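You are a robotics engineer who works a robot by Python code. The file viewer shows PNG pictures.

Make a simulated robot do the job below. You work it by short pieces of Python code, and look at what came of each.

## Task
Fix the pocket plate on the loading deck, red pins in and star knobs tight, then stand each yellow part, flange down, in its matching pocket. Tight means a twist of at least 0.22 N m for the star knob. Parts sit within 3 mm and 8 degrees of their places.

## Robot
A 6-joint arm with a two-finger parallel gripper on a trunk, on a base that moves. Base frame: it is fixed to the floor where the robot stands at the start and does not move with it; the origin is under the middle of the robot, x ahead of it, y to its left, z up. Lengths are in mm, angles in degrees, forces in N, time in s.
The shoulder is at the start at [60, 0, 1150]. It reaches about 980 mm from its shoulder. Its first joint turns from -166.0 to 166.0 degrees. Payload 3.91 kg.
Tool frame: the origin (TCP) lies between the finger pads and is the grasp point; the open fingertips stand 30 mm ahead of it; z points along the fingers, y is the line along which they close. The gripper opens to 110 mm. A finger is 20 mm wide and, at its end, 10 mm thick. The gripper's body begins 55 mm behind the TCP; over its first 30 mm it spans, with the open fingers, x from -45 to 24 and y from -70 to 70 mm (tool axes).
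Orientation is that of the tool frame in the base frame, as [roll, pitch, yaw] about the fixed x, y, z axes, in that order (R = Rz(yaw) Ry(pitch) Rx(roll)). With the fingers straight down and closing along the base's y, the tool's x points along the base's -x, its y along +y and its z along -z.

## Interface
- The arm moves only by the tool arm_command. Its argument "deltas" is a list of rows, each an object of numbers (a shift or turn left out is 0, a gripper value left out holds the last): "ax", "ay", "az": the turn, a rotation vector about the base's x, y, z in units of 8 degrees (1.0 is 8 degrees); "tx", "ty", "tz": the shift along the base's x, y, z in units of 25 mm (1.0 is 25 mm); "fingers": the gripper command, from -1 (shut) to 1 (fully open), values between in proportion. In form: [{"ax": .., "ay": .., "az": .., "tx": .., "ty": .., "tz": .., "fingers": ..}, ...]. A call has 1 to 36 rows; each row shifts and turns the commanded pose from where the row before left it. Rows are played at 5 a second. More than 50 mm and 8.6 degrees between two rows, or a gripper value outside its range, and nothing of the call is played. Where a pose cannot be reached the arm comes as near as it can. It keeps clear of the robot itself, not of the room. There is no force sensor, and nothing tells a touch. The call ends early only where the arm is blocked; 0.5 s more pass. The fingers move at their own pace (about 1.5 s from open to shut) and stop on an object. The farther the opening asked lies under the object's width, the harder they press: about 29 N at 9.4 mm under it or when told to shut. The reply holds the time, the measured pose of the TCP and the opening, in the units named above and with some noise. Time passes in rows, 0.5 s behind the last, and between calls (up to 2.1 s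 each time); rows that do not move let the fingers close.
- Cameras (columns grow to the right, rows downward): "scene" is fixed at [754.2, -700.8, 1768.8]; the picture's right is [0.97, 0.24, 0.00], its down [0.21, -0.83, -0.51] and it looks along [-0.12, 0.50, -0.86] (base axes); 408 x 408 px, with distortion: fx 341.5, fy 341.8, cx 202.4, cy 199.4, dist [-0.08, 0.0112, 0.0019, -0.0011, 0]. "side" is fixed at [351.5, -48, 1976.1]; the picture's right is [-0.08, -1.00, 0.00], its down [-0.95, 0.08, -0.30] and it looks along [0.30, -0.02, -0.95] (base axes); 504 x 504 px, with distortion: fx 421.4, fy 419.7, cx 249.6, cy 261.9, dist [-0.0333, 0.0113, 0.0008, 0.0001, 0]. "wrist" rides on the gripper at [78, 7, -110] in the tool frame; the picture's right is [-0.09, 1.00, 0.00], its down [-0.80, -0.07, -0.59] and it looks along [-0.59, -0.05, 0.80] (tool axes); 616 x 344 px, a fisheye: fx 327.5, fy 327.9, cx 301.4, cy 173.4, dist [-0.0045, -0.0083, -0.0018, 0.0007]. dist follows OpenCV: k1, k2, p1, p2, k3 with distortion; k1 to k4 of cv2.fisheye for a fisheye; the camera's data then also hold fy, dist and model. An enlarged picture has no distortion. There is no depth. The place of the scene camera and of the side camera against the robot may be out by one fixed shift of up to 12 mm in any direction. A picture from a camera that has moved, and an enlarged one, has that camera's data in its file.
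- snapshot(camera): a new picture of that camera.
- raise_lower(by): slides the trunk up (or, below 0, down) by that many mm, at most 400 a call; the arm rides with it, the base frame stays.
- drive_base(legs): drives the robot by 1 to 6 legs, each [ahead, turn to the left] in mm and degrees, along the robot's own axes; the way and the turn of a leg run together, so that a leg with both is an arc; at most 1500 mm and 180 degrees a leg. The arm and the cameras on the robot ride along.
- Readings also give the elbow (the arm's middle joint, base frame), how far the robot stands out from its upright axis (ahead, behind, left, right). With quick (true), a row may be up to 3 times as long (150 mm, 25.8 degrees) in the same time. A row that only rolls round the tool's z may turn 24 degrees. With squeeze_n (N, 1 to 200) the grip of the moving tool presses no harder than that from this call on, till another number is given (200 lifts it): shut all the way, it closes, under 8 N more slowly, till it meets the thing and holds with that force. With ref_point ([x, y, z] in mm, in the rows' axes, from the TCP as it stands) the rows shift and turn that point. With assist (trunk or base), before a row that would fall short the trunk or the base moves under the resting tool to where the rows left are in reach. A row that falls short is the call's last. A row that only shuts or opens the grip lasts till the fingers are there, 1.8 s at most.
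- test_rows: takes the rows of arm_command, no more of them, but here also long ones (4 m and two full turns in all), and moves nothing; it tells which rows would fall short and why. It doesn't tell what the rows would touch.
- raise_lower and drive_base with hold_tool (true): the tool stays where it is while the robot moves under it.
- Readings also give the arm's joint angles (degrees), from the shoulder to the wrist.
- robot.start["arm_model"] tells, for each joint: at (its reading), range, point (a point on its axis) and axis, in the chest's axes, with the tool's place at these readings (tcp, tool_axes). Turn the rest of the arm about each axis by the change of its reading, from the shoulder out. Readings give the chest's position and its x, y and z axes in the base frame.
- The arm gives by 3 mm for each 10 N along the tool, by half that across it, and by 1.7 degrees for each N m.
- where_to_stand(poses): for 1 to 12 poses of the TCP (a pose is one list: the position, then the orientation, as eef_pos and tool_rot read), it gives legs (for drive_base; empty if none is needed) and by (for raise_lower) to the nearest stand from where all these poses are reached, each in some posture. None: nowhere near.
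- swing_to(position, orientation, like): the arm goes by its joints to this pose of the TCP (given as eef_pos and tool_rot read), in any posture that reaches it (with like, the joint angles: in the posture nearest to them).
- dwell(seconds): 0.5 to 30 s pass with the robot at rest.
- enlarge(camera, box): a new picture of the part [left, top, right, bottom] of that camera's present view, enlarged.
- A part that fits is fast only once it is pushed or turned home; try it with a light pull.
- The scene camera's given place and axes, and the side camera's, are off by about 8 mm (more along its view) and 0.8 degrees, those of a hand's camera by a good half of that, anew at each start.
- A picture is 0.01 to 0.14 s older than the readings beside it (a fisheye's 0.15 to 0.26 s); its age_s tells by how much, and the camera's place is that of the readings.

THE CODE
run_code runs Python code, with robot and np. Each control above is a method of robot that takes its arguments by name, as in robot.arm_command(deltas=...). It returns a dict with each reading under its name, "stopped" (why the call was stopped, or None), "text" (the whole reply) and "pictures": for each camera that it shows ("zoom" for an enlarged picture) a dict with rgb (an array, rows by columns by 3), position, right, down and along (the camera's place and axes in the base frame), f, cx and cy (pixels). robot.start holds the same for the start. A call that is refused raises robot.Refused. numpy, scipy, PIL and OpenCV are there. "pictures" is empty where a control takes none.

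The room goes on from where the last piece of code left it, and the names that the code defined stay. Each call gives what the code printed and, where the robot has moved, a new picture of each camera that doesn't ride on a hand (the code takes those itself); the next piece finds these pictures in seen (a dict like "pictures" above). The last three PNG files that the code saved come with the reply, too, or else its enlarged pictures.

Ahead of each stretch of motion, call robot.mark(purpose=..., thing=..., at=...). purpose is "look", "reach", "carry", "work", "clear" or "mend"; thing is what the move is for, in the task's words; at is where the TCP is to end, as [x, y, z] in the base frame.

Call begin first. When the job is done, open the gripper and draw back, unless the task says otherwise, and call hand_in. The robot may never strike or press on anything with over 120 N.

Request:
begin()

```text
The code runs in /workdir/runs/start0.
clock: 0.0
eef_pos: [280.9, -311.3, 1129.2]
tool_rot: [-180.0, 0.1, -180.0]
grip_width: 110.0
joint angles: [54.6, 5.4, 0.0, 124.9, 0.0, 49.7, -54.6]
elbow: [103.1, -58.8, 1545.8]
trunk travel left (down, up): [-575.0, 35.0]
robot x, y, heading: [-3.1, 1.8, -0.1]
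stands out: [339.0, 260.0, 263.0, 381.0]
chest position: [-0.1, 0.0, 1148.4]
chest axes: [[1.0, 0.0001, 0.0], [-0.0001, 1.0, 0.0], [0.0, 0.0, 1.0]]
at 0 s; pictures: scene, side
```

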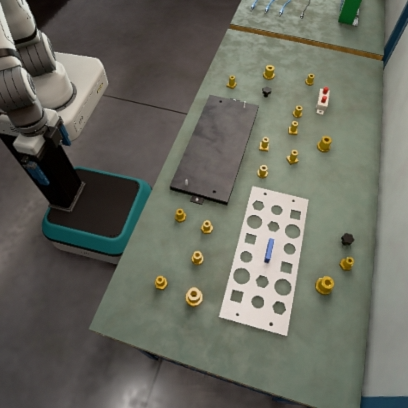

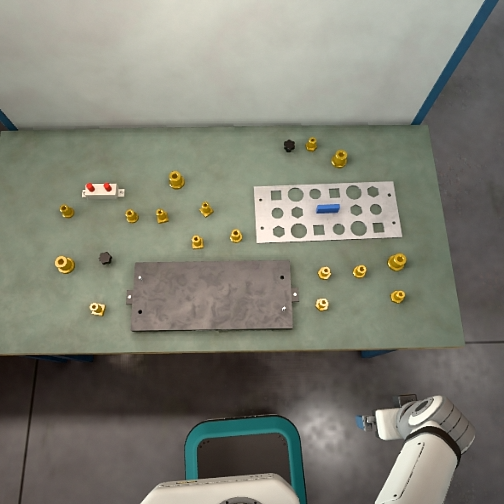

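```python
print(robot.start.keys())
for k,v in robot.start.items():
    if k!='pictures': print(k, v)
for k,v in robot.start['pictures'].items():
    print(k,{a:(b if a!='rgb' else b.shape) for a,b in v.items()})
from PIL import Image
import cv2
def save(p,name,scale=1):
    im=Image.fromarray(np.asarray(p['rgb']).astype(np.uint8))
    if scale!=1: im=im.resize((int(im.width*scale),int(im.height*scale)),Image.LANCZOS)
    im.save(name)
r=robot.enlarge(camera='side',box=[240,120,420,300]); z1=r['pictures']['zoom']; print({a:(b if a!='rgb' else b.shape) for a,b in z1.items()})
r=robot.enlarge(camera='side',box=[40,150,220,330]); z2=r['pictures']['zoom']
r=robot.enlarge(camera='side',box=[120,200,320,350]); z3=r['pictures']['zoom']
```

```text
dict_keys(['stopped', 'text', 'clock', 'eef_pos', 'tool_rot', 'grip_width', 'joint angles', 'elbow', 'trunk travel left (down, up)', 'robot x, y, heading', 'stands out', 'chest position', 'chest axes', 'pictures', 'arm_model'])
stopped None
text clock: 0.0
eef_pos: [280.9, -311.3, 1129.2]
tool_rot: [-180.0, 0.1, -180.0]
grip_width: 110.0
joint angles: [54.6, 5.4, 0.0, 124.9, 0.0, 49.7, -54.6]
elbow: [103.1, -58.8, 1545.8]
trunk travel left (down, up): [-575.0, 35.0]
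robot x, y, heading: [-3.1, 1.8, -0.1]
stands out: [339.0, 260.0, 263.0, 381.0]
chest position: [-0.1, 0.0, 1148.4]
chest axes: [[1.0, 0.0001, 0.0], [-0.0001, 1.0, 0.0], [0.0, 0.0, 1.0]]
clock 0.0
eef_pos [280.9, -311.3, 1129.2]
tool_rot [-180.0, 0.1, -180.0]
grip_width 110.0
joint angles [54.6, 5.4, 0.0, 124.9, 0.0, 49.7, -54.6]
elbow [103.1, -58.8, 1545.8]
trunk travel left (down, up) [-575.0, 35.0]
robot x, y, heading [-3.1, 1.8, -0.1]
stands out [339.0, 260.0, 263.0, 381.0]
chest position [-0.1, 0.0, 1148.4]
chest axes [[1.0, 0.0001, 0.0], [-0.0001, 1.0, 0.0], [0.0, 0.0, 1.0]]
arm_model {'at': [54.56, 5.4, 0.0, 124.91, 0.0, 49.69, -54.56], 'range': [[-164.0, 164.0], [-84.0, 118.0], [0.0, 0.0], [2.0, 147.0], [-164.0, 164.0], [-115.0, 115.0], [-172.0, 172.0]], 'point': [[60.0, 0.0, -159.8], [60.0, 0.0, 0.2], [66.5, -9.2, 119.6], [103.6, -61.3, 394.8], [170.1, -154.8, 347.1], [281.4, -311.1, 184.3], [281.4, -311.1, 114.3]], 'axis': [[0.0, 0.0, -1.0], [0.8147, 0.5799, 0.0], [0.0, 0.0, 0.0], [0.8147, 0.5799, 0.0], [0.4422, -0.6212, -0.6469], [0.8147, 0.5799, 0.0], [0.0, 0.0, -1.0]], 'slides': [False, False, False, False, False, False, False], 'tcp': [281.4, -311.1, -20.7], 'tool_axes': [[-1.0, -0.0001, 0.0], [-0.0001, 1.0, 0.0], [0.0, 0.0, -1.0]]}
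scene {'position': array([ 754.2, -700.8, 1768.8]), 'right': array([0.9706, 0.2407, 0.    ]), 'down': array([ 0.2065, -0.8325, -0.5141]), 'along': array([-0.1237,  0.4989, -0.8578]), 'f': 341.5, 'cx': 202.4, 'cy': 199.4, 'fy': 341.8, 'dist': array([-0.08  ,  0.0112,  0.0019, -0.0011,  0.    ]), 'model': 'radial', 'age_s': 0.066, 'rgb': (408, 408, 3)}
wrist {'position': array([ 204.4, -305.2, 1240.9]), 'right': array([ 8.710e-02,  9.962e-01, -2.000e-04]), 'down': array([ 0.801 , -0.0699,  0.5945]), 'along': array([ 0.5922, -0.0518, -0.804 ]), 'f': 327.5, 'cx': 301.4, 'cy': 173.4, 'fy': 327.9, 'dist': array([-0.0045, -0.0083, -0.0018,  0.0007]), 'model': 'fisheye', 'age_s': 0.174, 'rgb': (344, 616, 3)}
side {'position': array([ 351.5,  -48. , 1976.1]), 'right': array([-0.0796, -0.9968,  0.    ]), 'down': array([-0.9506,  0.0759, -0.3011]), 'along': array([ 0.3001, -0.024 , -0.9536]), 'f': 421.4, 'cx': 249.6, 'cy': 261.9, 'fy': 419.7, 'dist': array([-0.0333,  0.0113,  0.0008,  0.0001,  0.    ]), 'model': 'radial', 'age_s': 0.068, 'rgb': (504, 504, 3)}
{'position': array([ 351.5,  -48. , 1976.1]), 'right': array([-0.0796, -0.9968,  0.    ]), 'down': array([-0.9506,  0.0759, -0.3011]), 'along': array([ 0.3001, -0.024 , -0.9536]), 'f': 1165.6, 'cx': 27.5, 'cy': 397.8, 'age_s': 0.068, 'rgb': (504, 504, 3)}
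at 0 s; pictures: 002_zoom.png, 003_zoom.png, 004_zoom.png
```

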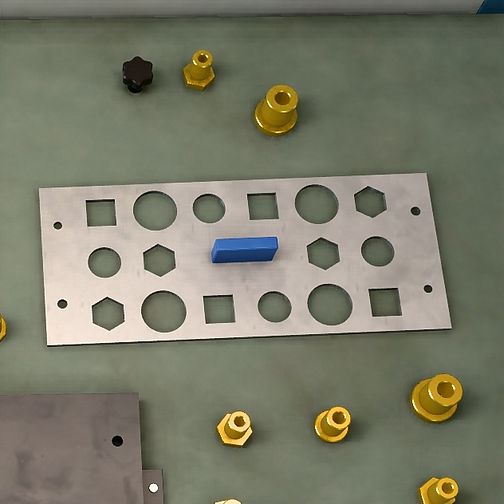

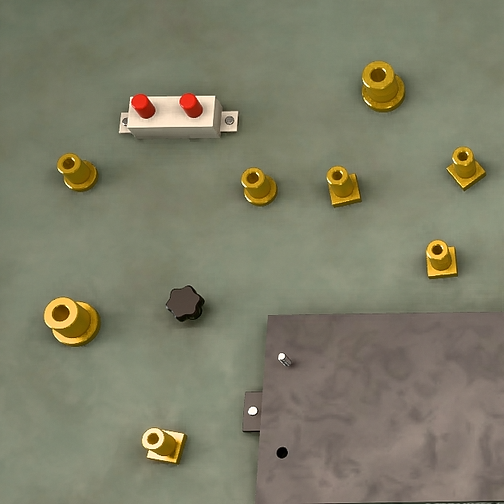

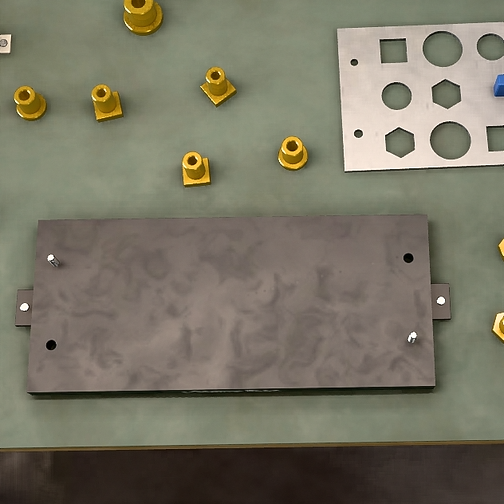

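```python
def zoom(cam,box,name=None):
    r=robot.enlarge(camera=cam,box=[int(b) for b in box]); p=r['pictures']['zoom']
    if name: save(p,name)
    return p
def montage(ps,name,cols=2,scale=1):
    ims=[np.asarray(p['rgb'] if isinstance(p,dict) else p) for p in ps]
    h=max(i.shape[0] for i in ims); w=max(i.shape[1] for i in ims)
    rows=(len(ims)+cols-1)//cols
    M=np.zeros((rows*h,cols*w,3),np.uint8)
    for k,i in enumerate(ims):
        M[(k//cols)*h:(k//cols)*h+i.shape[0],(k%cols)*w:(k%cols)*w+i.shape[1]]=i
    im=Image.fromarray(M)
    if scale!=1: im=im.resize((int(im.width*scale),int(im.height*scale)),Image.LANCZOS)
    im.save(name)
A=[zoom('scene',b) for b in ([150,70,280,200],[240,50,370,180],[135,160,265,290],[200,170,370,340])]
montage(A,'a.png',2,1.5)
B=[zoom('scene',b) for b in ([290,70,358,138],[230,55,298,123],[310,215,378,283],[235,215,303,283])]
montage(B,'b.png',2,1.5)
save(robot.start['pictures']['wrist'],'w.png',2)
```

```text
at 0 s; pictures: a.png, b.png, w.png
```

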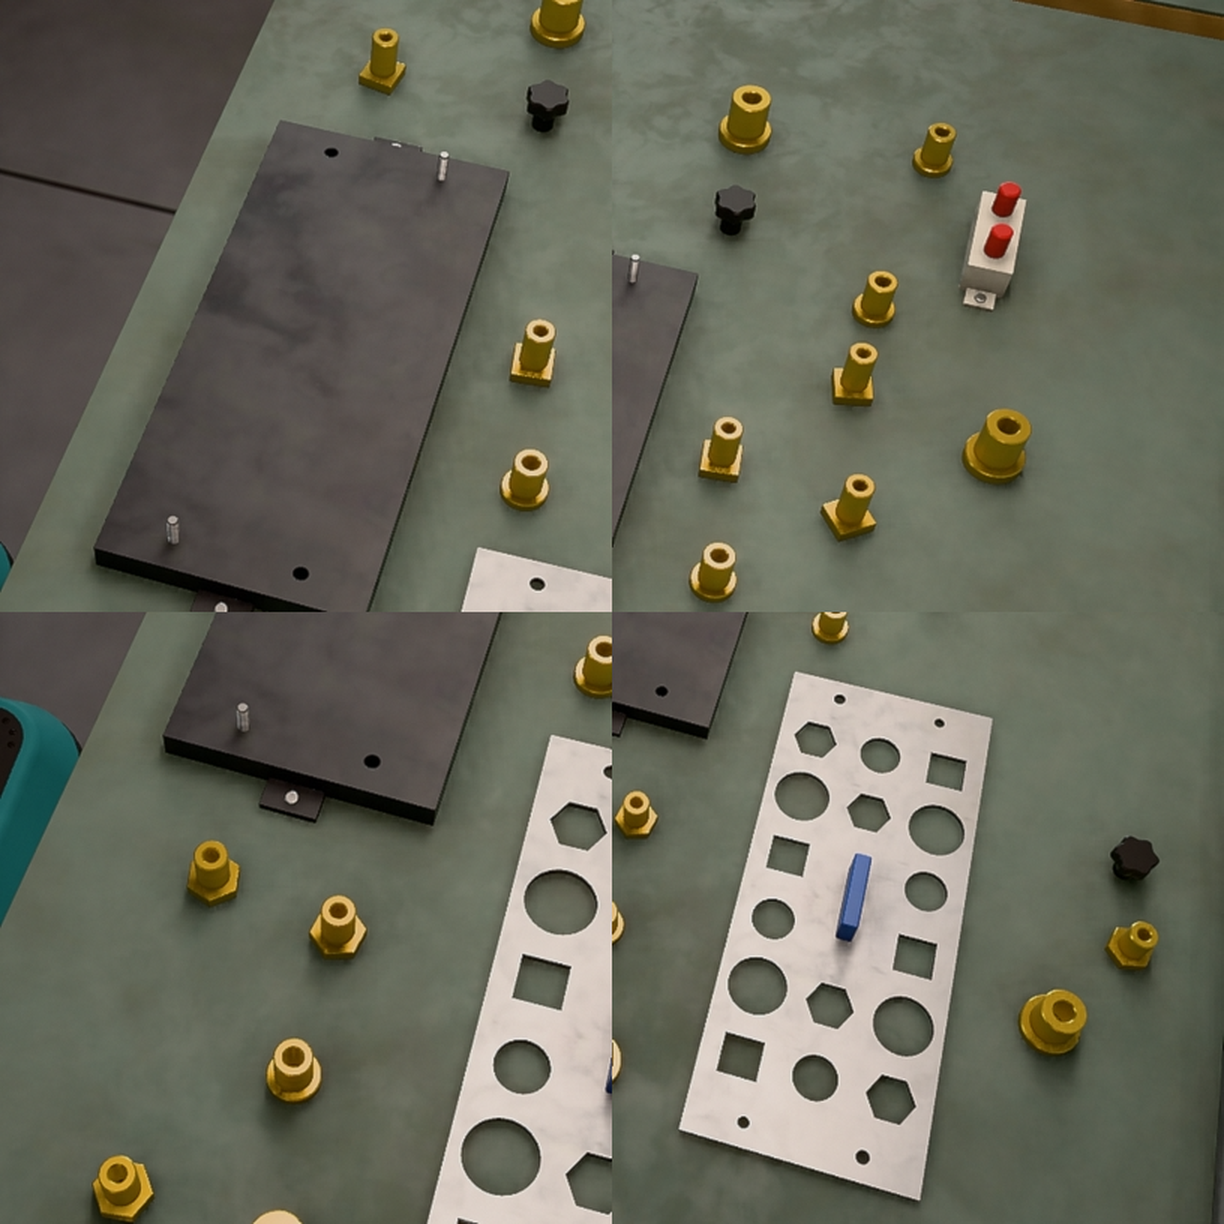

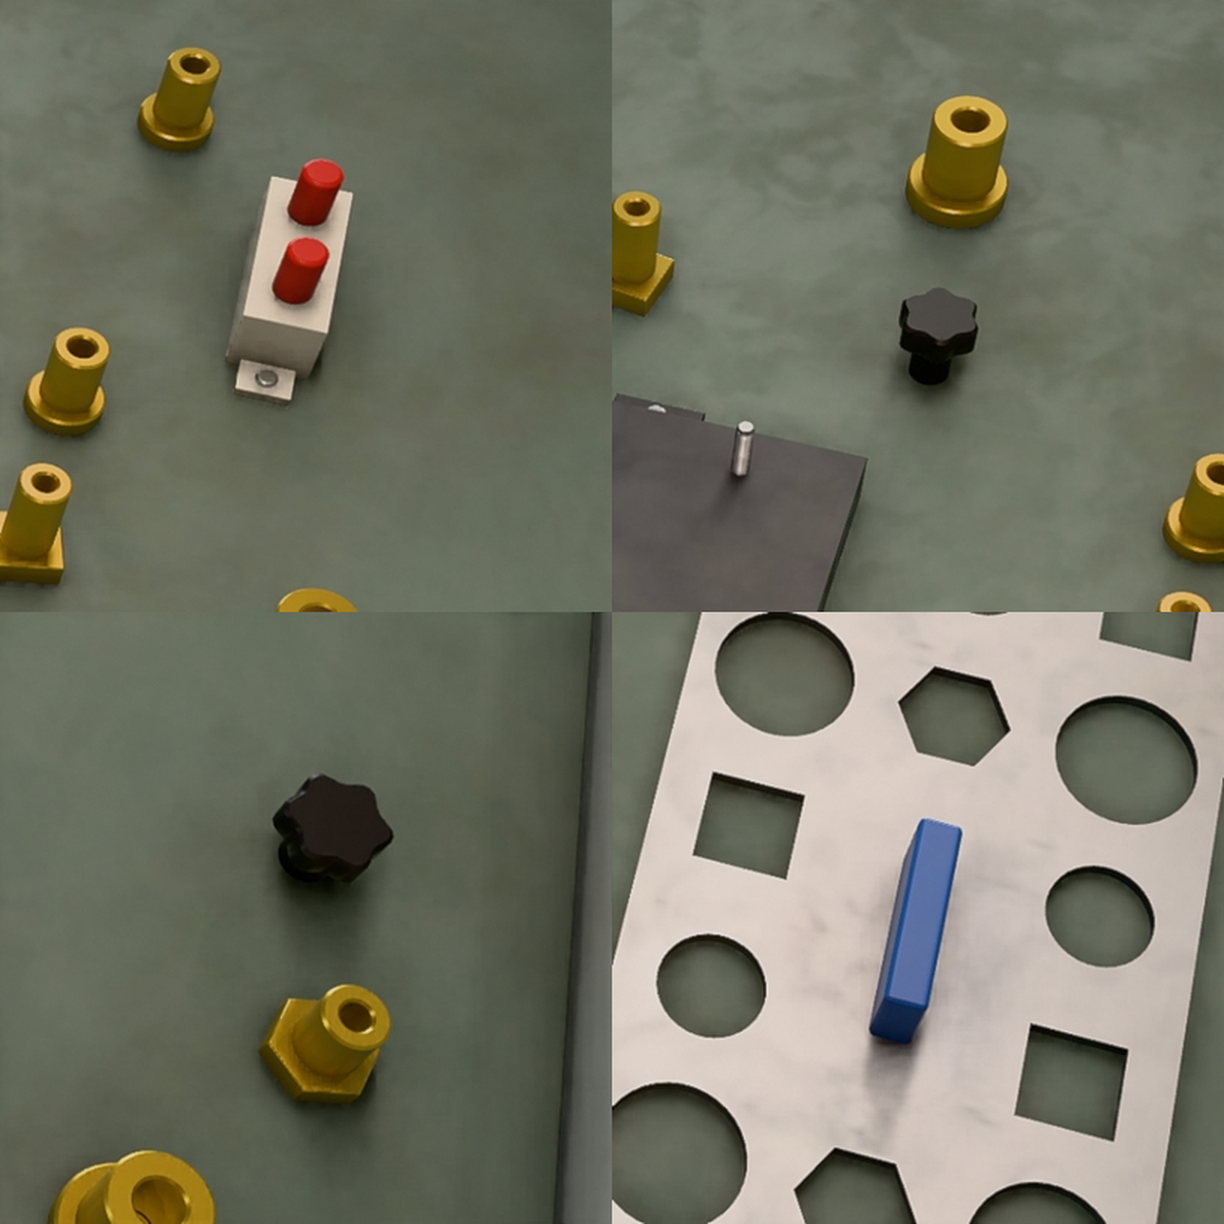

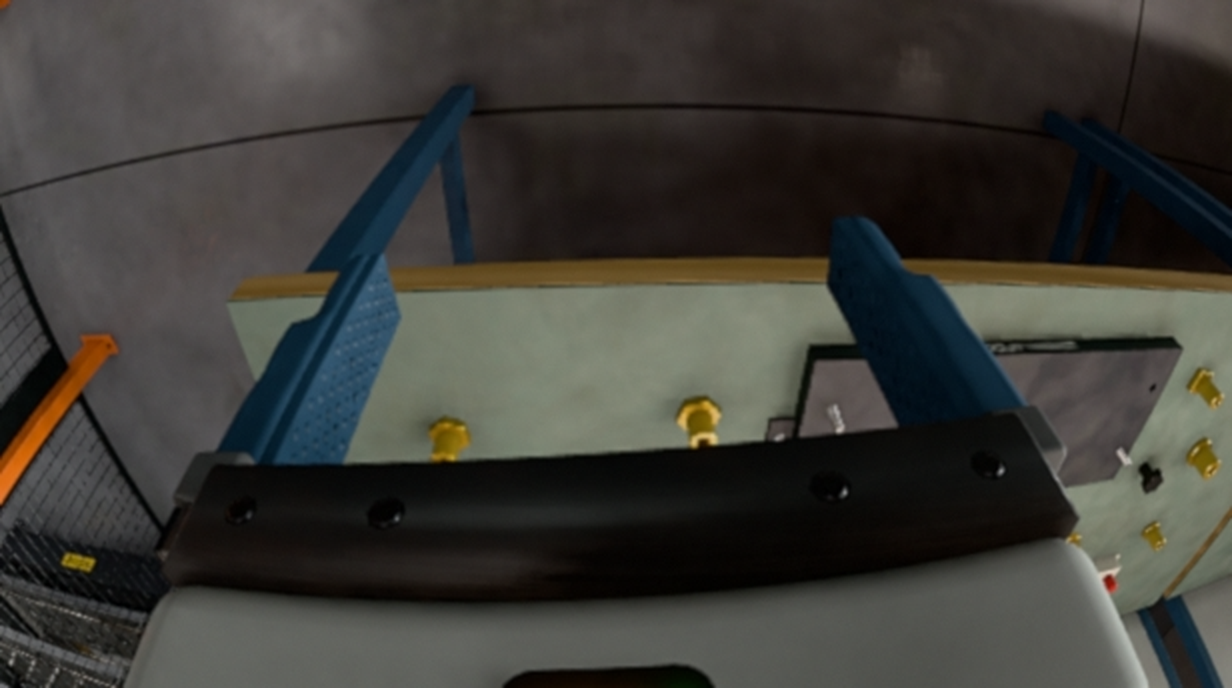

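```python
from scipy.spatial.transform import Rotation as Rot
from scipy.optimize import least_squares
np.set_printoptions(precision=2,suppress=True,linewidth=170)
def camR(p): 
    M=np.array([p['right'],p['down'],p['along']],float)
    u,s,vt=np.linalg.svd(M); return u@vt
def camK(p): return np.array([[p['f'],0,p['cx']],[0,p.get('fy',p['f']),p['cy']],[0,0,1.]])
def norm_px(p,uv):
    uv=np.asarray(uv,float).reshape(-1,1,2)
    m=p.get('model')
    if m=='radial': n=cv2.undistortPoints(uv,camK(p),np.asarray(p['dist'],float))
    elif m=='fisheye': n=cv2.fisheye.undistortPoints(uv,camK(p),np.asarray(p['dist'],float))
    else: n=(uv-[p['cx'],p['cy']])/[p['f'],p.get('fy',p['f'])]
    return n.reshape(-1,2)
def rays(p,uv):
    n=norm_px(p,uv); d=np.c_[n,np.ones(len(n))]@camR(p)
    return d/np.linalg.norm(d,axis=1)[:,None]
def onz(p,uv,z):
    d=rays(p,uv); o=np.asarray(p['position'],float)
    return o+d*((z-o[2])/d[:,2])[:,None]
def proj(p,X):
    X=np.asarray(X,float).reshape(-1,3); c=(X-np.asarray(p['position'],float))@camR(p).T
    m=p.get('model'); x=c[:,0]/c[:,2]; y=c[:,1]/c[:,2]
    if m=='radial':
        k1,k2,p1,p2,k3=p['dist']; r2=x*x+y*y; g=1+k1*r2+k2*r2**2+k3*r2**3
        x,y=x*g+2*p1*x*y+p2*(r2+2*x*x), y*g+p1*(r2+2*y*y)+2*p2*x*y
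    elif m=='fisheye':
        r=np.hypot(c[:,0],c[:,1]); t=np.arctan2(r,c[:,2]); k=p['dist']
        td=t*(1+k[0]*t**2+k[1]*t**4+k[2]*t**6+k[3]*t**8); x=c[:,0]/np.maximum(r,1e-9)*td; y=c[:,1]/np.maximum(r,1e-9)*td
    return np.c_[p['f']*x+p['cx'],p.get('fy',p['f'])*y+p['cy']]
def tri(obs):
    A=np.zeros((3,3)); b=np.zeros(3); L=[]
    for p,uv in obs:
        d=rays(p,uv)[0]; o=np.asarray(p['position'],float); M=np.eye(3)-np.outer(d,d); A+=M; b+=M@o; L.append((M,o))
    X=np.linalg.solve(A,b)
    return X,[round(float(np.linalg.norm(M@(X-o))),2) for M,o in L]
s=1.5
pairs={'deck_hole_L':((z2,(282,452.5)),(A[0],(331.5/s,152.5/s))),
'deck_hole_R':((z3,(408,258)),(A[0],(300.5/s,573.5/s))),
'studL_top':((z2,(281.5,356)),(A[0],(444/s,155/s))),
'studR_top':((z3,(413,336)),(A[0],(172.5/s,520/s))),
'pl_h1':((z1,(57.5,226)),(A[3],((939-612)/s,(722.5-612)/s))),
'pl_h2':((z1,(62,303.5)),(A[3],((839.5-612)/s,(699-612)/s))),
'pl_h3':((z1,(415.5,211)),(A[3],((862.5-612)/s,(1157-612)/s))),
'pl_h4':((z1,(428,289)),(A[3],((743-612)/s,(1122.5-612)/s))),
'pin1':((z2,(140,101)),(B[0],(322/s,175/s))),
'pin2':((z2,(189,100.5)),(B[0],(307/s,254/s))),
'knobL':((z2,(184,301)),(B[1],((939-612)/s,314/s))),
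'knobR':((z1,(137,71)),(B[2],(338/s,(820-612)/s))),
'bigL':((z2,(62,313)),(B[1],((968-612)/s,120/s))),
'hex':((z1,(202,58)),(B[2],(356/s,(1016-612)/s))),
'sm':((z2,(69,164)),(B[0],(195/s,64/s))),
}
for k,v in pairs.items(): print(k,*tri(v))
```

```text
deck_hole_L [586.08 223.86 892.46] [7.86, 7.86]
deck_hole_R [ 649.79 -155.65  886.02] [6.39, 6.39]
studL_top [674.07 218.6  914.23] [7.58, 7.58]
studR_top [ 561.17 -149.63  908.82] [6.71, 6.71]
pl_h1 [ 891.38 -119.55  870.46] [6.86, 6.86]
pl_h2 [ 803.44 -116.43  870.93] [6.44, 6.44]
pl_h3 [ 878.42 -496.53  867.7 ] [5.57, 5.57]
pl_h4 [ 790.04 -493.45  866.79] [5.65, 5.65]
pin1 [953.7  360.04 918.92] [8.05, 8.05]
pin2 [950.5  310.64 918.38] [7.96, 7.96]
knobL [740.74 315.68 903.88] [8.0, 8.0]
knobR [1054.89 -219.37  893.64] [6.28, 6.28]
bigL [734.8  428.94 914.26] [8.6, 8.6]
hex [1060.54 -289.51  899.71] [5.58, 5.58]
sm [896.87 434.62 905.94] [9.33, 9.33]
at 0 s; pictures: none, as the robot has not moved
```

```python
def mosaic(cam,box,S=6.0):
    base=robot.start['pictures'][cam]; W=base['rgb'].shape[1]; t=int(np.ceil(W/S)); step=t-8
    l,tp,r,b=box; tiles=[]
    xs=np.linspace(l,r-t,max(1,int(np.ceil((r-l-t)/step))+1)).round().astype(int) if r-l>t else [l]
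    ys=np.linspace(tp,b-t,max(1,int(np.ceil((b-tp-t)/step))+1)).round().astype(int) if b-tp>t else [tp]
    for y in ys:
        for x in xs: tiles.append(zoom(cam,[x,y,x+t,y+t]))
    F=base['f']*S
    ext=np.array([[(-0.5-p['cx'])/p['f'],(-0.5-p['cy'])/p['f'],(p['rgb'].shape[1]-0.5-p['cx'])/p['f'],(p['rgb'].shape[0]-0.5-p['cy'])/p['f']] for p in tiles])
    x0,y0=ext[:,0].min(),ext[:,1].min(); x1,y1=ext[:,2].max(),ext[:,3].max()
    w,h=int((x1-x0)*F),int((y1-y0)*F); cx,cy=-x0*F,-y0*F
    acc=np.zeros((h,w,3),np.float32); wt=np.zeros((h,w),np.float32)
    for p in tiles:
        k=F/p['f']; M=np.array([[k,0,cx-k*p['cx']],[0,k,cy-k*p['cy']]])
        hh,ww=p['rgb'].shape[:2]; yy,xx=np.mgrid[:hh,:ww]
        m=np.clip(np.minimum(np.minimum(xx,ww-1-xx),np.minimum(yy,hh-1-yy))-2,0,20).astype(np.float32)
        im=cv2.warpAffine(p['rgb'].astype(np.float32),M,(w,h),flags=cv2.INTER_CUBIC); mm=cv2.warpAffine(m,M,(w,h))
        acc+=im*mm[...,None]; wt+=mm
    out=dict(position=tiles[0]['position'],right=tiles[0]['right'],down=tiles[0]['down'],along=tiles[0]['along'],f=F,cx=cx,cy=cy,cam=cam,rgb=np.clip(acc/np.maximum(wt,1e-6)[...,None],0,255).astype(np.uint8))
    return out,tiles
import time; t0=time.time()
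MS,ts=mosaic('side',[40,120,430,350]); MC,tc=mosaic('scene',[140,52,372,345])
print(time.time()-t0,MS['rgb'].shape,MC['rgb'].shape,[(p['f'],p['rgb'].shape) for p in ts[:3]+tc[:3]])
print([ (p['along']) for p in ts[:3]])
save(MS,'ms.png'); save(MC,'mc.png')
```

```text
30.663923740386963 (1401, 2365, 3) (1826, 1443, 3) [(2470.4, (504, 504, 3)), (2485.2, (504, 504, 3)), (2495.3, (504, 504, 3)), (1976.2, (408, 408, 3)), (1973.8, (408, 408, 3)), (1947.6, (408, 408, 3))]
[array([ 0.3 , -0.02, -0.95]), array([ 0.3 , -0.02, -0.95]), array([ 0.3 , -0.02, -0.95])]
at 0 s; pictures: mc.png
```

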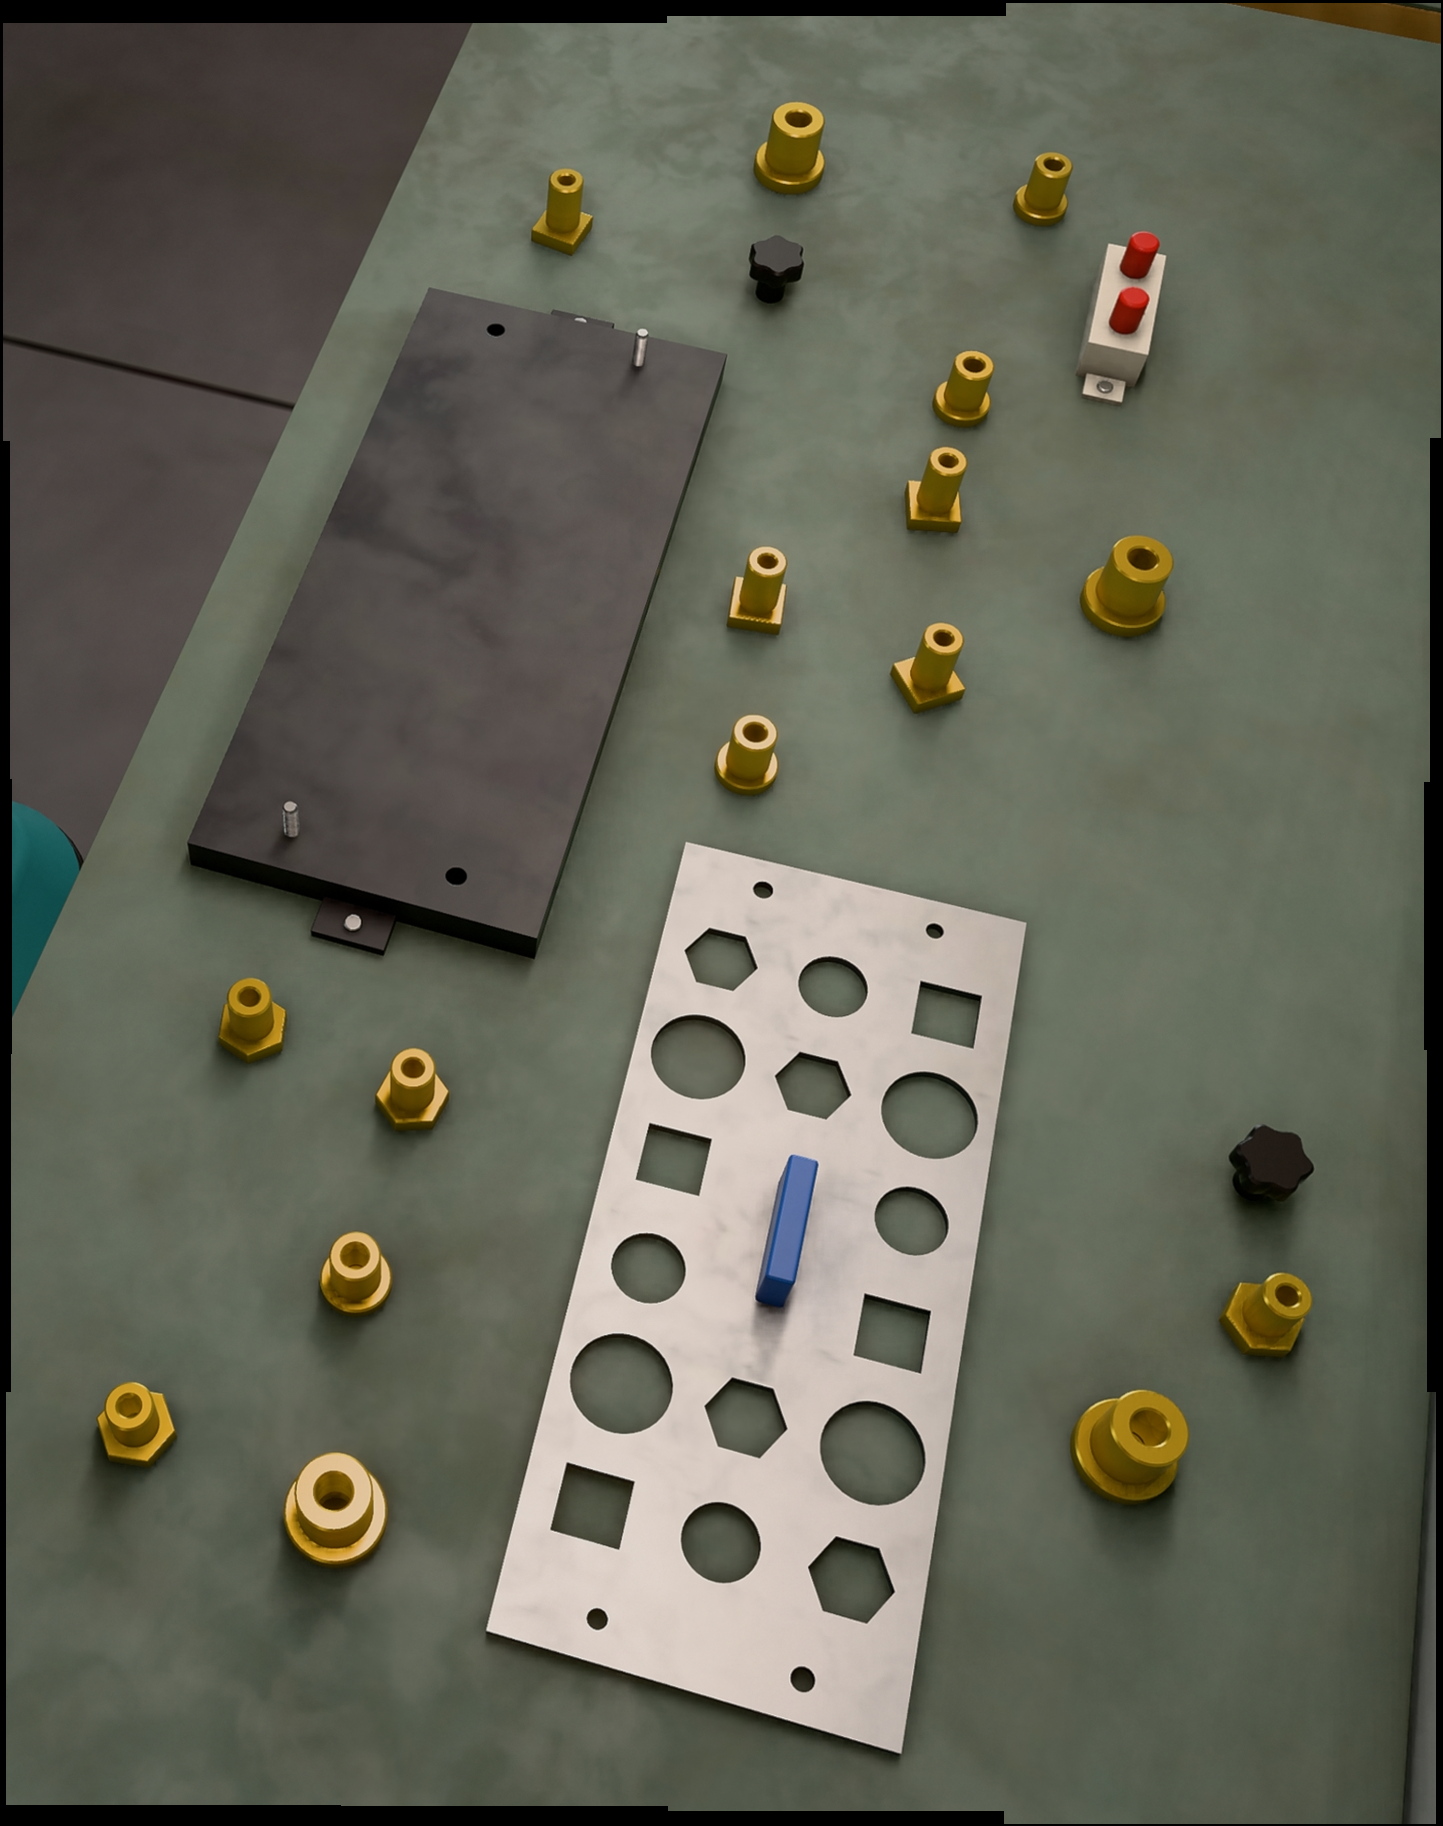

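```python
Image.fromarray(MS['rgb'][:,:1300]).save('ms_l.png'); Image.fromarray(MS['rgb'][:,1200:]).save('ms_r.png')
import os; print(os.getcwd())
```

```text
/workdir/runs/start0
at 0 s; pictures: ms_l.png, ms_r.png
```

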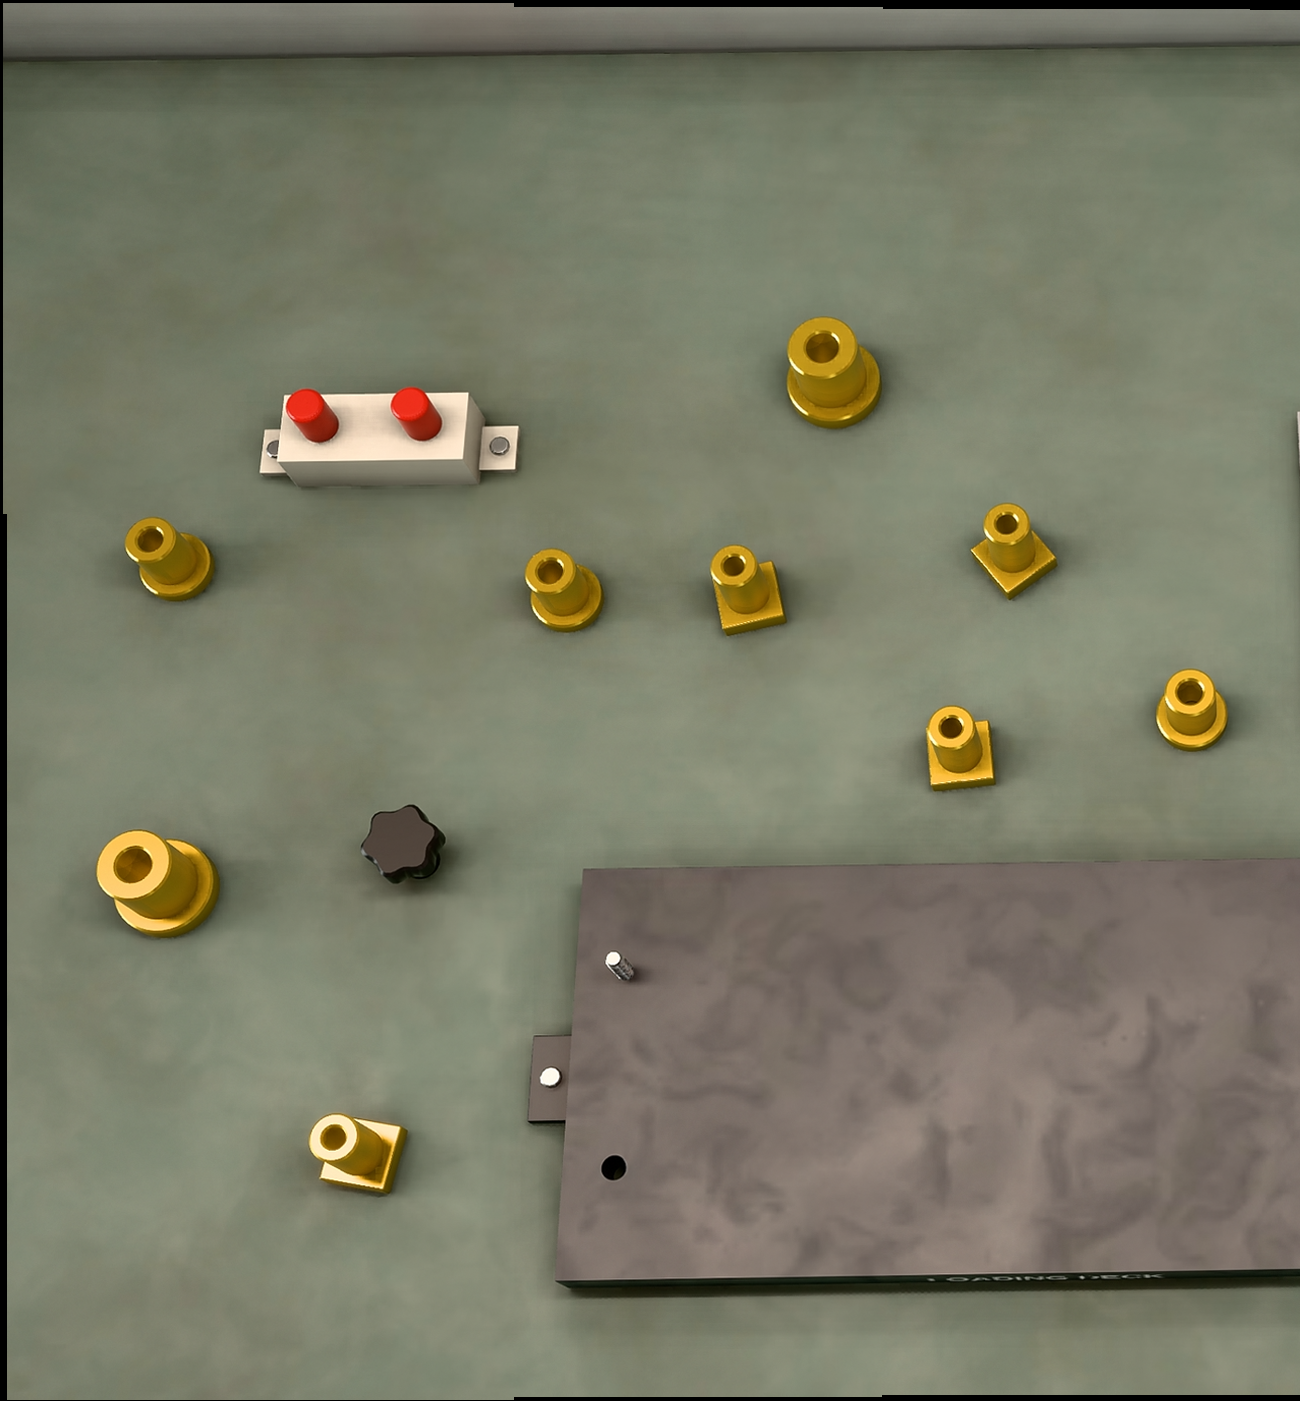

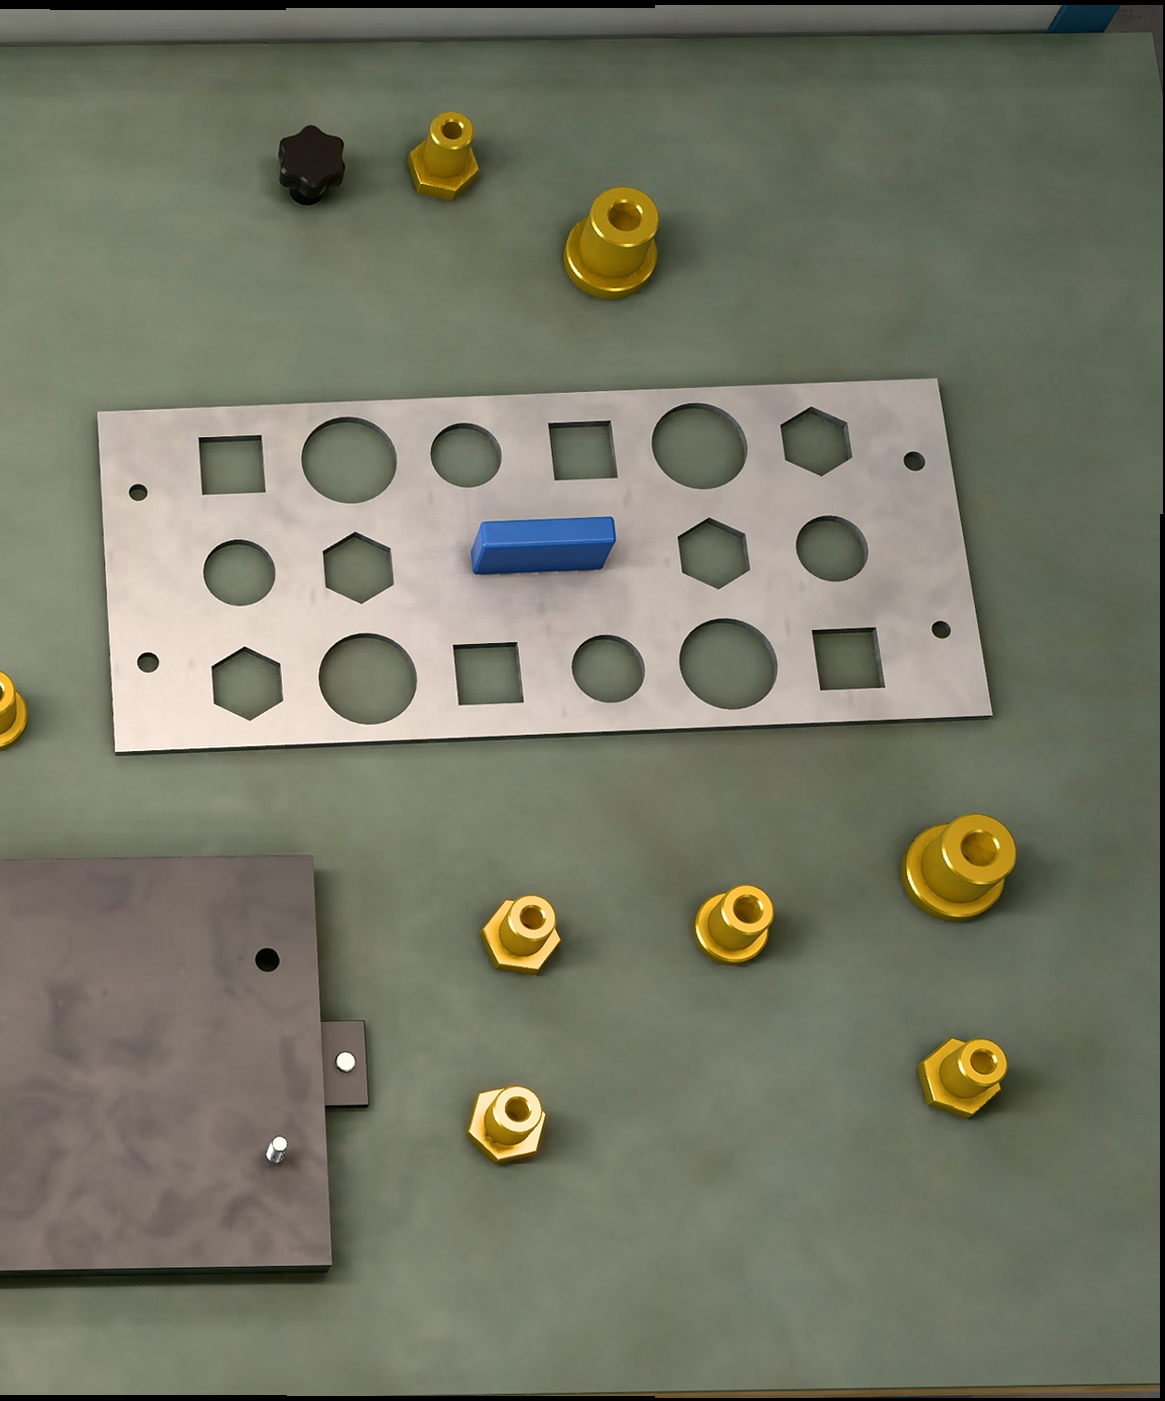

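```python
G0c=zoom('scene',[15,120,83,188]); G0s=zoom('side',[340,385,424,469])
montage([G0c,G0s],'g.png',2,1.8)
W0=robot.snapshot(camera='wrist'); print({k:v for k,v in W0.items() if k not in('pictures','text')})
wz=zoom('wrist',[330,90,616,260]); print({a:(b if a!='rgb' else b.shape) for a,b in wz.items()})
wz2=zoom('wrist',[80,90,366,260]); print({a:(b if a!='rgb' else b.shape) for a,b in wz2.items()})
montage([wz,wz2],'wz.png',1,2)
rd=[robot.snapshot(camera='wrist') for i in range(8)]
print(np.array([r['eef_pos']+r['tool_rot'] for r in rd if 'eef_pos' in r]))
print(np.array([np.r_[r['pictures']['wrist']['position'],r['pictures']['wrist']['along']*1000] for r in rd]))
```

```text
{'stopped': None, 'taken': ''}
{'position': array([ 204.4, -305.2, 1240.9]), 'right': array([ 0.09,  1.  , -0.  ]), 'down': array([ 0.8 , -0.07,  0.59]), 'along': array([ 0.59, -0.05, -0.8 ]), 'f': 424.8, 'cx': -37.4, 'cy': 304.2, 'age_s': 0.174, 'rgb': (616, 616, 3)}
{'position': array([ 204.4, -305.2, 1240.9]), 'right': array([ 0.09,  1.  , -0.  ]), 'down': array([ 0.8 , -0.07,  0.59]), 'along': array([ 0.59, -0.05, -0.8 ]), 'f': 594.1, 'cx': 494.3, 'cy': 304.0, 'age_s': 0.174, 'rgb': (616, 616, 3)}
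[]
[[ 204.4 -305.2 1240.9  592.2  -51.8 -804. ]
 [ 204.4 -305.2 1240.9  592.2  -51.8 -804. ]
 [ 204.4 -305.2 1240.9  592.2  -51.8 -804. ]
 [ 204.4 -305.2 1240.9  592.2  -51.8 -804. ]
 [ 204.4 -305.2 1240.9  592.2  -51.8 -804. ]
 [ 204.4 -305.2 1240.9  592.2  -51.8 -804. ]
 [ 204.4 -305.2 1240.9  592.2  -51.8 -804. ]
 [ 204.4 -305.2 1240.9  592.2  -51.8 -804. ]]
at 0 s; pictures: g.png
```

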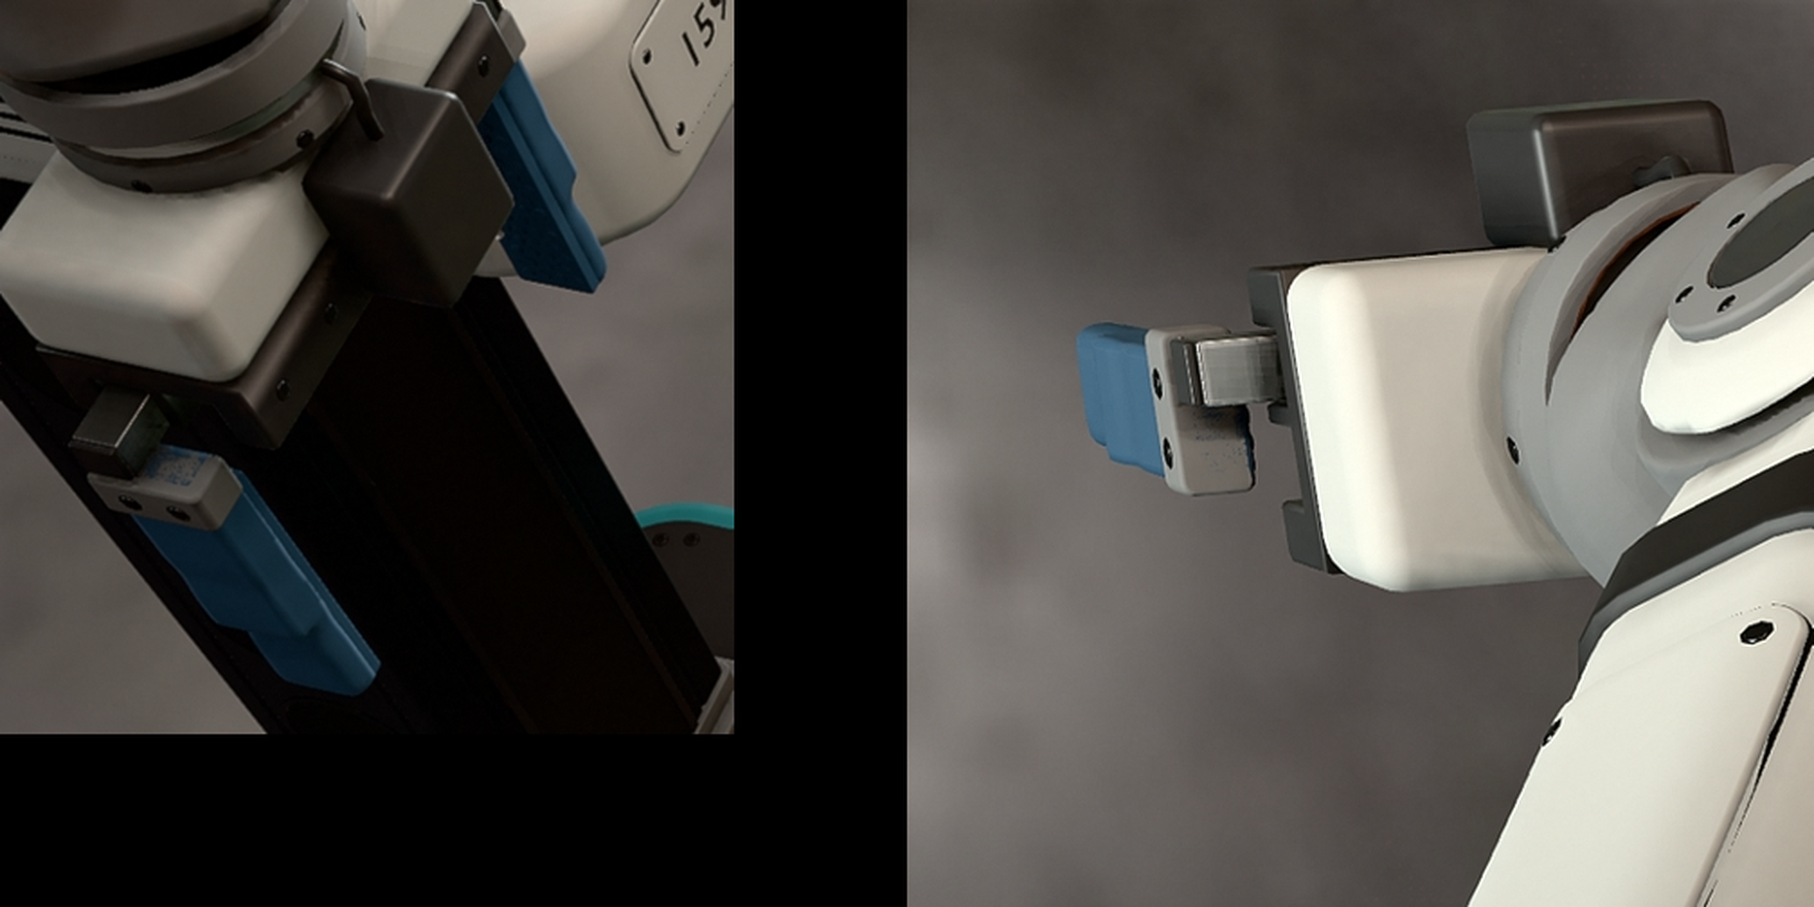

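```python
pick={'pFL':((1297.5,412),(1026,923)),'pFR':((2137,378.5),(901.5,1753)),'pNR':((2192,715),(486.5,1631)),'pNL':((1315,751),(686,842.5)),
'h1':((1338,492.5),(934.5,931)),'h2':((1348,662.5),(763,889.5)),'h3':((2114,461),(802.5,1679)),'h4':((2141.5,629.5),(597,1618.5)),
'dFL':((583,869),(726.5,354)),'dNL':((556,1280),(429.5,288)),'dFR':((1513,855.5),(536,939)),'dNR':((1531.5,1265),(188,843)),
'dhL':((613.5,1167.5),(495.5,329.5)),'dhR':((1467,960),(456,876)),'studL':((613,959),(642.5,333)),'studR':((1479.5,1143.5),(290,806)),
'bigL1':((133,864.5),(798,119)),'smL1':((150.5,539),(1053,164)),'sqA':((334,1136.5),(566,180)),'smL2':((551,571),(974,364)),
'sqB':((734,565),(948,460)),'bigL2':((822.5,347),(1143,559)),'sqC':((1007,523),(943.5,638)),'sqD':((951.5,727),(767,561)),
'smL3':((1190,691.5),(755.5,732)),'hexA':((1733.5,916),(413.5,1067)),'hexB':((1718,1108.5),(249,996)),'smR':((1949,908.5),(355.5,1254)),
'bigR1':((2180.5,847.5),(334.5,1490)),'hexC':((2184,1061),(129,1405)),'hexD':((1651.5,130),(1288,1295)),'bigR2':((1825,215.5),(1149,1427)),
'pin1':((305.5,405),(1143,243)),'pin2':((409,403),(1132,299)),'boltR':((1545.5,1061),(352.5,922)),'boltH':((499.5,445),(1105,386)),
'knobL':((400,842),(777,257)),'knobR':((1512,155),(1275,1158))}
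def adj(p,d):
    q=dict(p); R=camR(p)@Rot.from_rotvec(np.radians(d[3:6])).as_matrix().T
    q['position']=np.asarray(p['position'],float)+d[:3]; q['right'],q['down'],q['along']=R; return q
names=list(pick); X0=np.array([tri(((MS,pick[n][0]),(MC,pick[n][1])))[0] for n in names])
US=np.array([pick[n][0] for n in names]); UC=np.array([pick[n][1] for n in names])
groups=[['pFL','pFR','pNR','pNL','h1','h2','h3','h4'],['dFL','dNL','dFR','dNR','dhL','dhR'],['studL','studR'],['bigL1','bigL2','bigR1','bigR2'],['smL1','smL2','smL3','smR'],['sqA','sqB','sqC','sqD'],['hexA','hexB','hexC','hexD'],['pin1','pin2'],['knobL','knobR']]
def res(v):
    X=v[12:].reshape(-1,3); r=[(proj(adj(MS,v[:6]),X)-US).ravel()/0.6,(proj(adj(MC,v[6:12]),X)-UC).ravel()/0.6]
    r+=[v[:3]/8,v[3:6]/0.6,v[6:9]/8,v[9:12]/0.6]
    for g in groups:
        z=X[[names.index(n) for n in g],2]; r.append((z-z.mean())/0.05)
    return np.concatenate(r)
sol=least_squares(res,np.r_[np.zeros(12),X0.ravel()],loss='soft_l1')
print(sol.x[:12]); X=sol.x[12:].reshape(-1,3); dS,dC=sol.x[:6],sol.x[6:12]
for i,n in enumerate(names): print(n,X[i],proj(adj(MS,dS),X[i])[0]-US[i],proj(adj(MC,dC),X[i])[0]-UC[i])
sd=robot.start['pictures']['side']
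print('table edge',onz(adj(sd,dS),[(20,353),(250,349),(462,344),(427,126),(20,130)],865))
print('base front',onz(adj(sd,dS),[(245,416)],300),'chest front',onz(adj(sd,dS),[(225,476)],1000))
```

```text
[ 3.45  1.76  0.58 -0.13  0.01  0.07 -3.45 -1.76 -0.58 -0.71 -0.17  0.22]
pFL [ 941.   -107.14  855.42] [-0.16 -0.16] [-0.2   0.17]
pFR [ 927.37 -523.48  855.42] [-0.27 -0.4 ] [-0.38  0.14]
pNR [ 748.88 -517.64  855.42] [ 0.68 -0.16] [ 0.05 -0.54]
pNL [ 762.88 -101.09  855.42] [0.28 0.27] [ 0.41 -0.28]
h1 [ 895.89 -123.34  855.42] [-0.04 -0.04] [-0.05  0.04]
h2 [ 806.57 -120.31  855.43] [-0.22  0.05] [-0.03  0.31]
h3 [ 883.27 -504.19  855.42] [0.13 0.12] [ 0.14 -0.08]
h4 [ 793.93 -501.26  855.43] [-0.18  0.2 ] [0.09 0.19]
dFL [725.98 239.02 871.12] [-0.2   0.14] [0.1  0.54]
dNL [538.64 250.1  871.12] [-0.16 -0.09] [-0.18  0.28]
dFR [ 699.25 -186.76  871.11] [0.38 0.21] [ 0.38 -0.38]
dNR [ 512.01 -174.67  871.11] [ 0.23 -0.35] [-0.27 -0.64]
dhL [586.25 225.11 871.12] [-0.15  0.21] [0.22 0.48]
dhR [ 651.51 -160.53  871.12] [ 0.1  -0.02] [ 0.02 -0.13]
studL [675.21 219.41 894.88] [ 0.01 -0.31] [-0.4  -0.14]
studR [ 562.58 -154.99  894.88] [-0.12  0.08] [0.04 0.21]
bigL1 [737.03 435.3  891.49] [0.03 0.08] [ 0.11 -0.03]
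smL1 [900.17 438.55 886.37] [-0.12  0.12] [0.11 0.31]
sqA [604.63 340.27 893.84] [0.21 0.11] [ 0.21 -0.43]
smL2 [869.35 250.6  886.37] [-0.32 -0.36] [-0.6   0.55]
sqB [862.11 163.53 893.84] [-0.31 -0.04] [-0.13  0.62]
bigL2 [974.63 119.71 891.48] [ 0.09 -0.47] [-0.39 -0.22]
sqC [873.76  35.52 893.84] [-0.12 -0.15] [-0.2   0.14]
sqD [773.64  65.5  893.84] [ 0.06 -0.15] [-0.14 -0.15]
smL3 [785.64 -44.41 886.37] [ 0.23 -0.48] [-0.35 -0.56]
hexA [ 658.1  -280.02  887.5 ] [-0.44  0.2 ] [0.04 0.7 ]
hexB [ 571.26 -261.79  887.49] [0.19 0.19] [ 0.29 -0.14]
smR [ 654.58 -377.58  886.37] [-0.28 -0.31] [-0.44  0.17]
bigR1 [ 673.37 -484.7   891.49] [-0.58  0.  ] [-0.17  0.44]
hexC [ 576.43 -469.66  887.49] [0.03 0.12] [0.12 0.02]
hexD [1066.33 -294.07  887.49] [ 0.39 -0.52] [-0.19 -0.43]
bigR2 [1008.56 -371.9   891.49] [0.31 0.41] [ 0.42 -0.23]
pin1 [957.29 363.14 899.97] [0.01 0.61] [0.76 0.09]
pin2 [954.53 314.16 899.97] [0.43 0.65] [ 1.81 -1.12]
boltR [ 604.95 -192.55  857.94] [0.16 0.26] [ 0.36 -0.09]
boltH [952.64 284.18 856.65] [-0.04 -0.1 ] [-0.12  0.05]
knobL [742.42 319.44 880.86] [ 0.18 -0.5 ] [-0.58 -0.89]
knobR [1061.03 -223.94  880.87] [-0.32  0.71] [0.29 0.41]
table edge [[ 502.05  541.04  865.  ]
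 [ 467.1   -58.57  865.  ]
 [ 434.98 -615.23  865.  ]
 [1106.69 -662.46  865.  ]
 [1191.29  601.72  865.  ]]
base front [[277.23 -26.5  300.  ]] chest front [[ 193.12   16.34 1000.  ]]
at 0 s; pictures: none, as the robot has not moved
```

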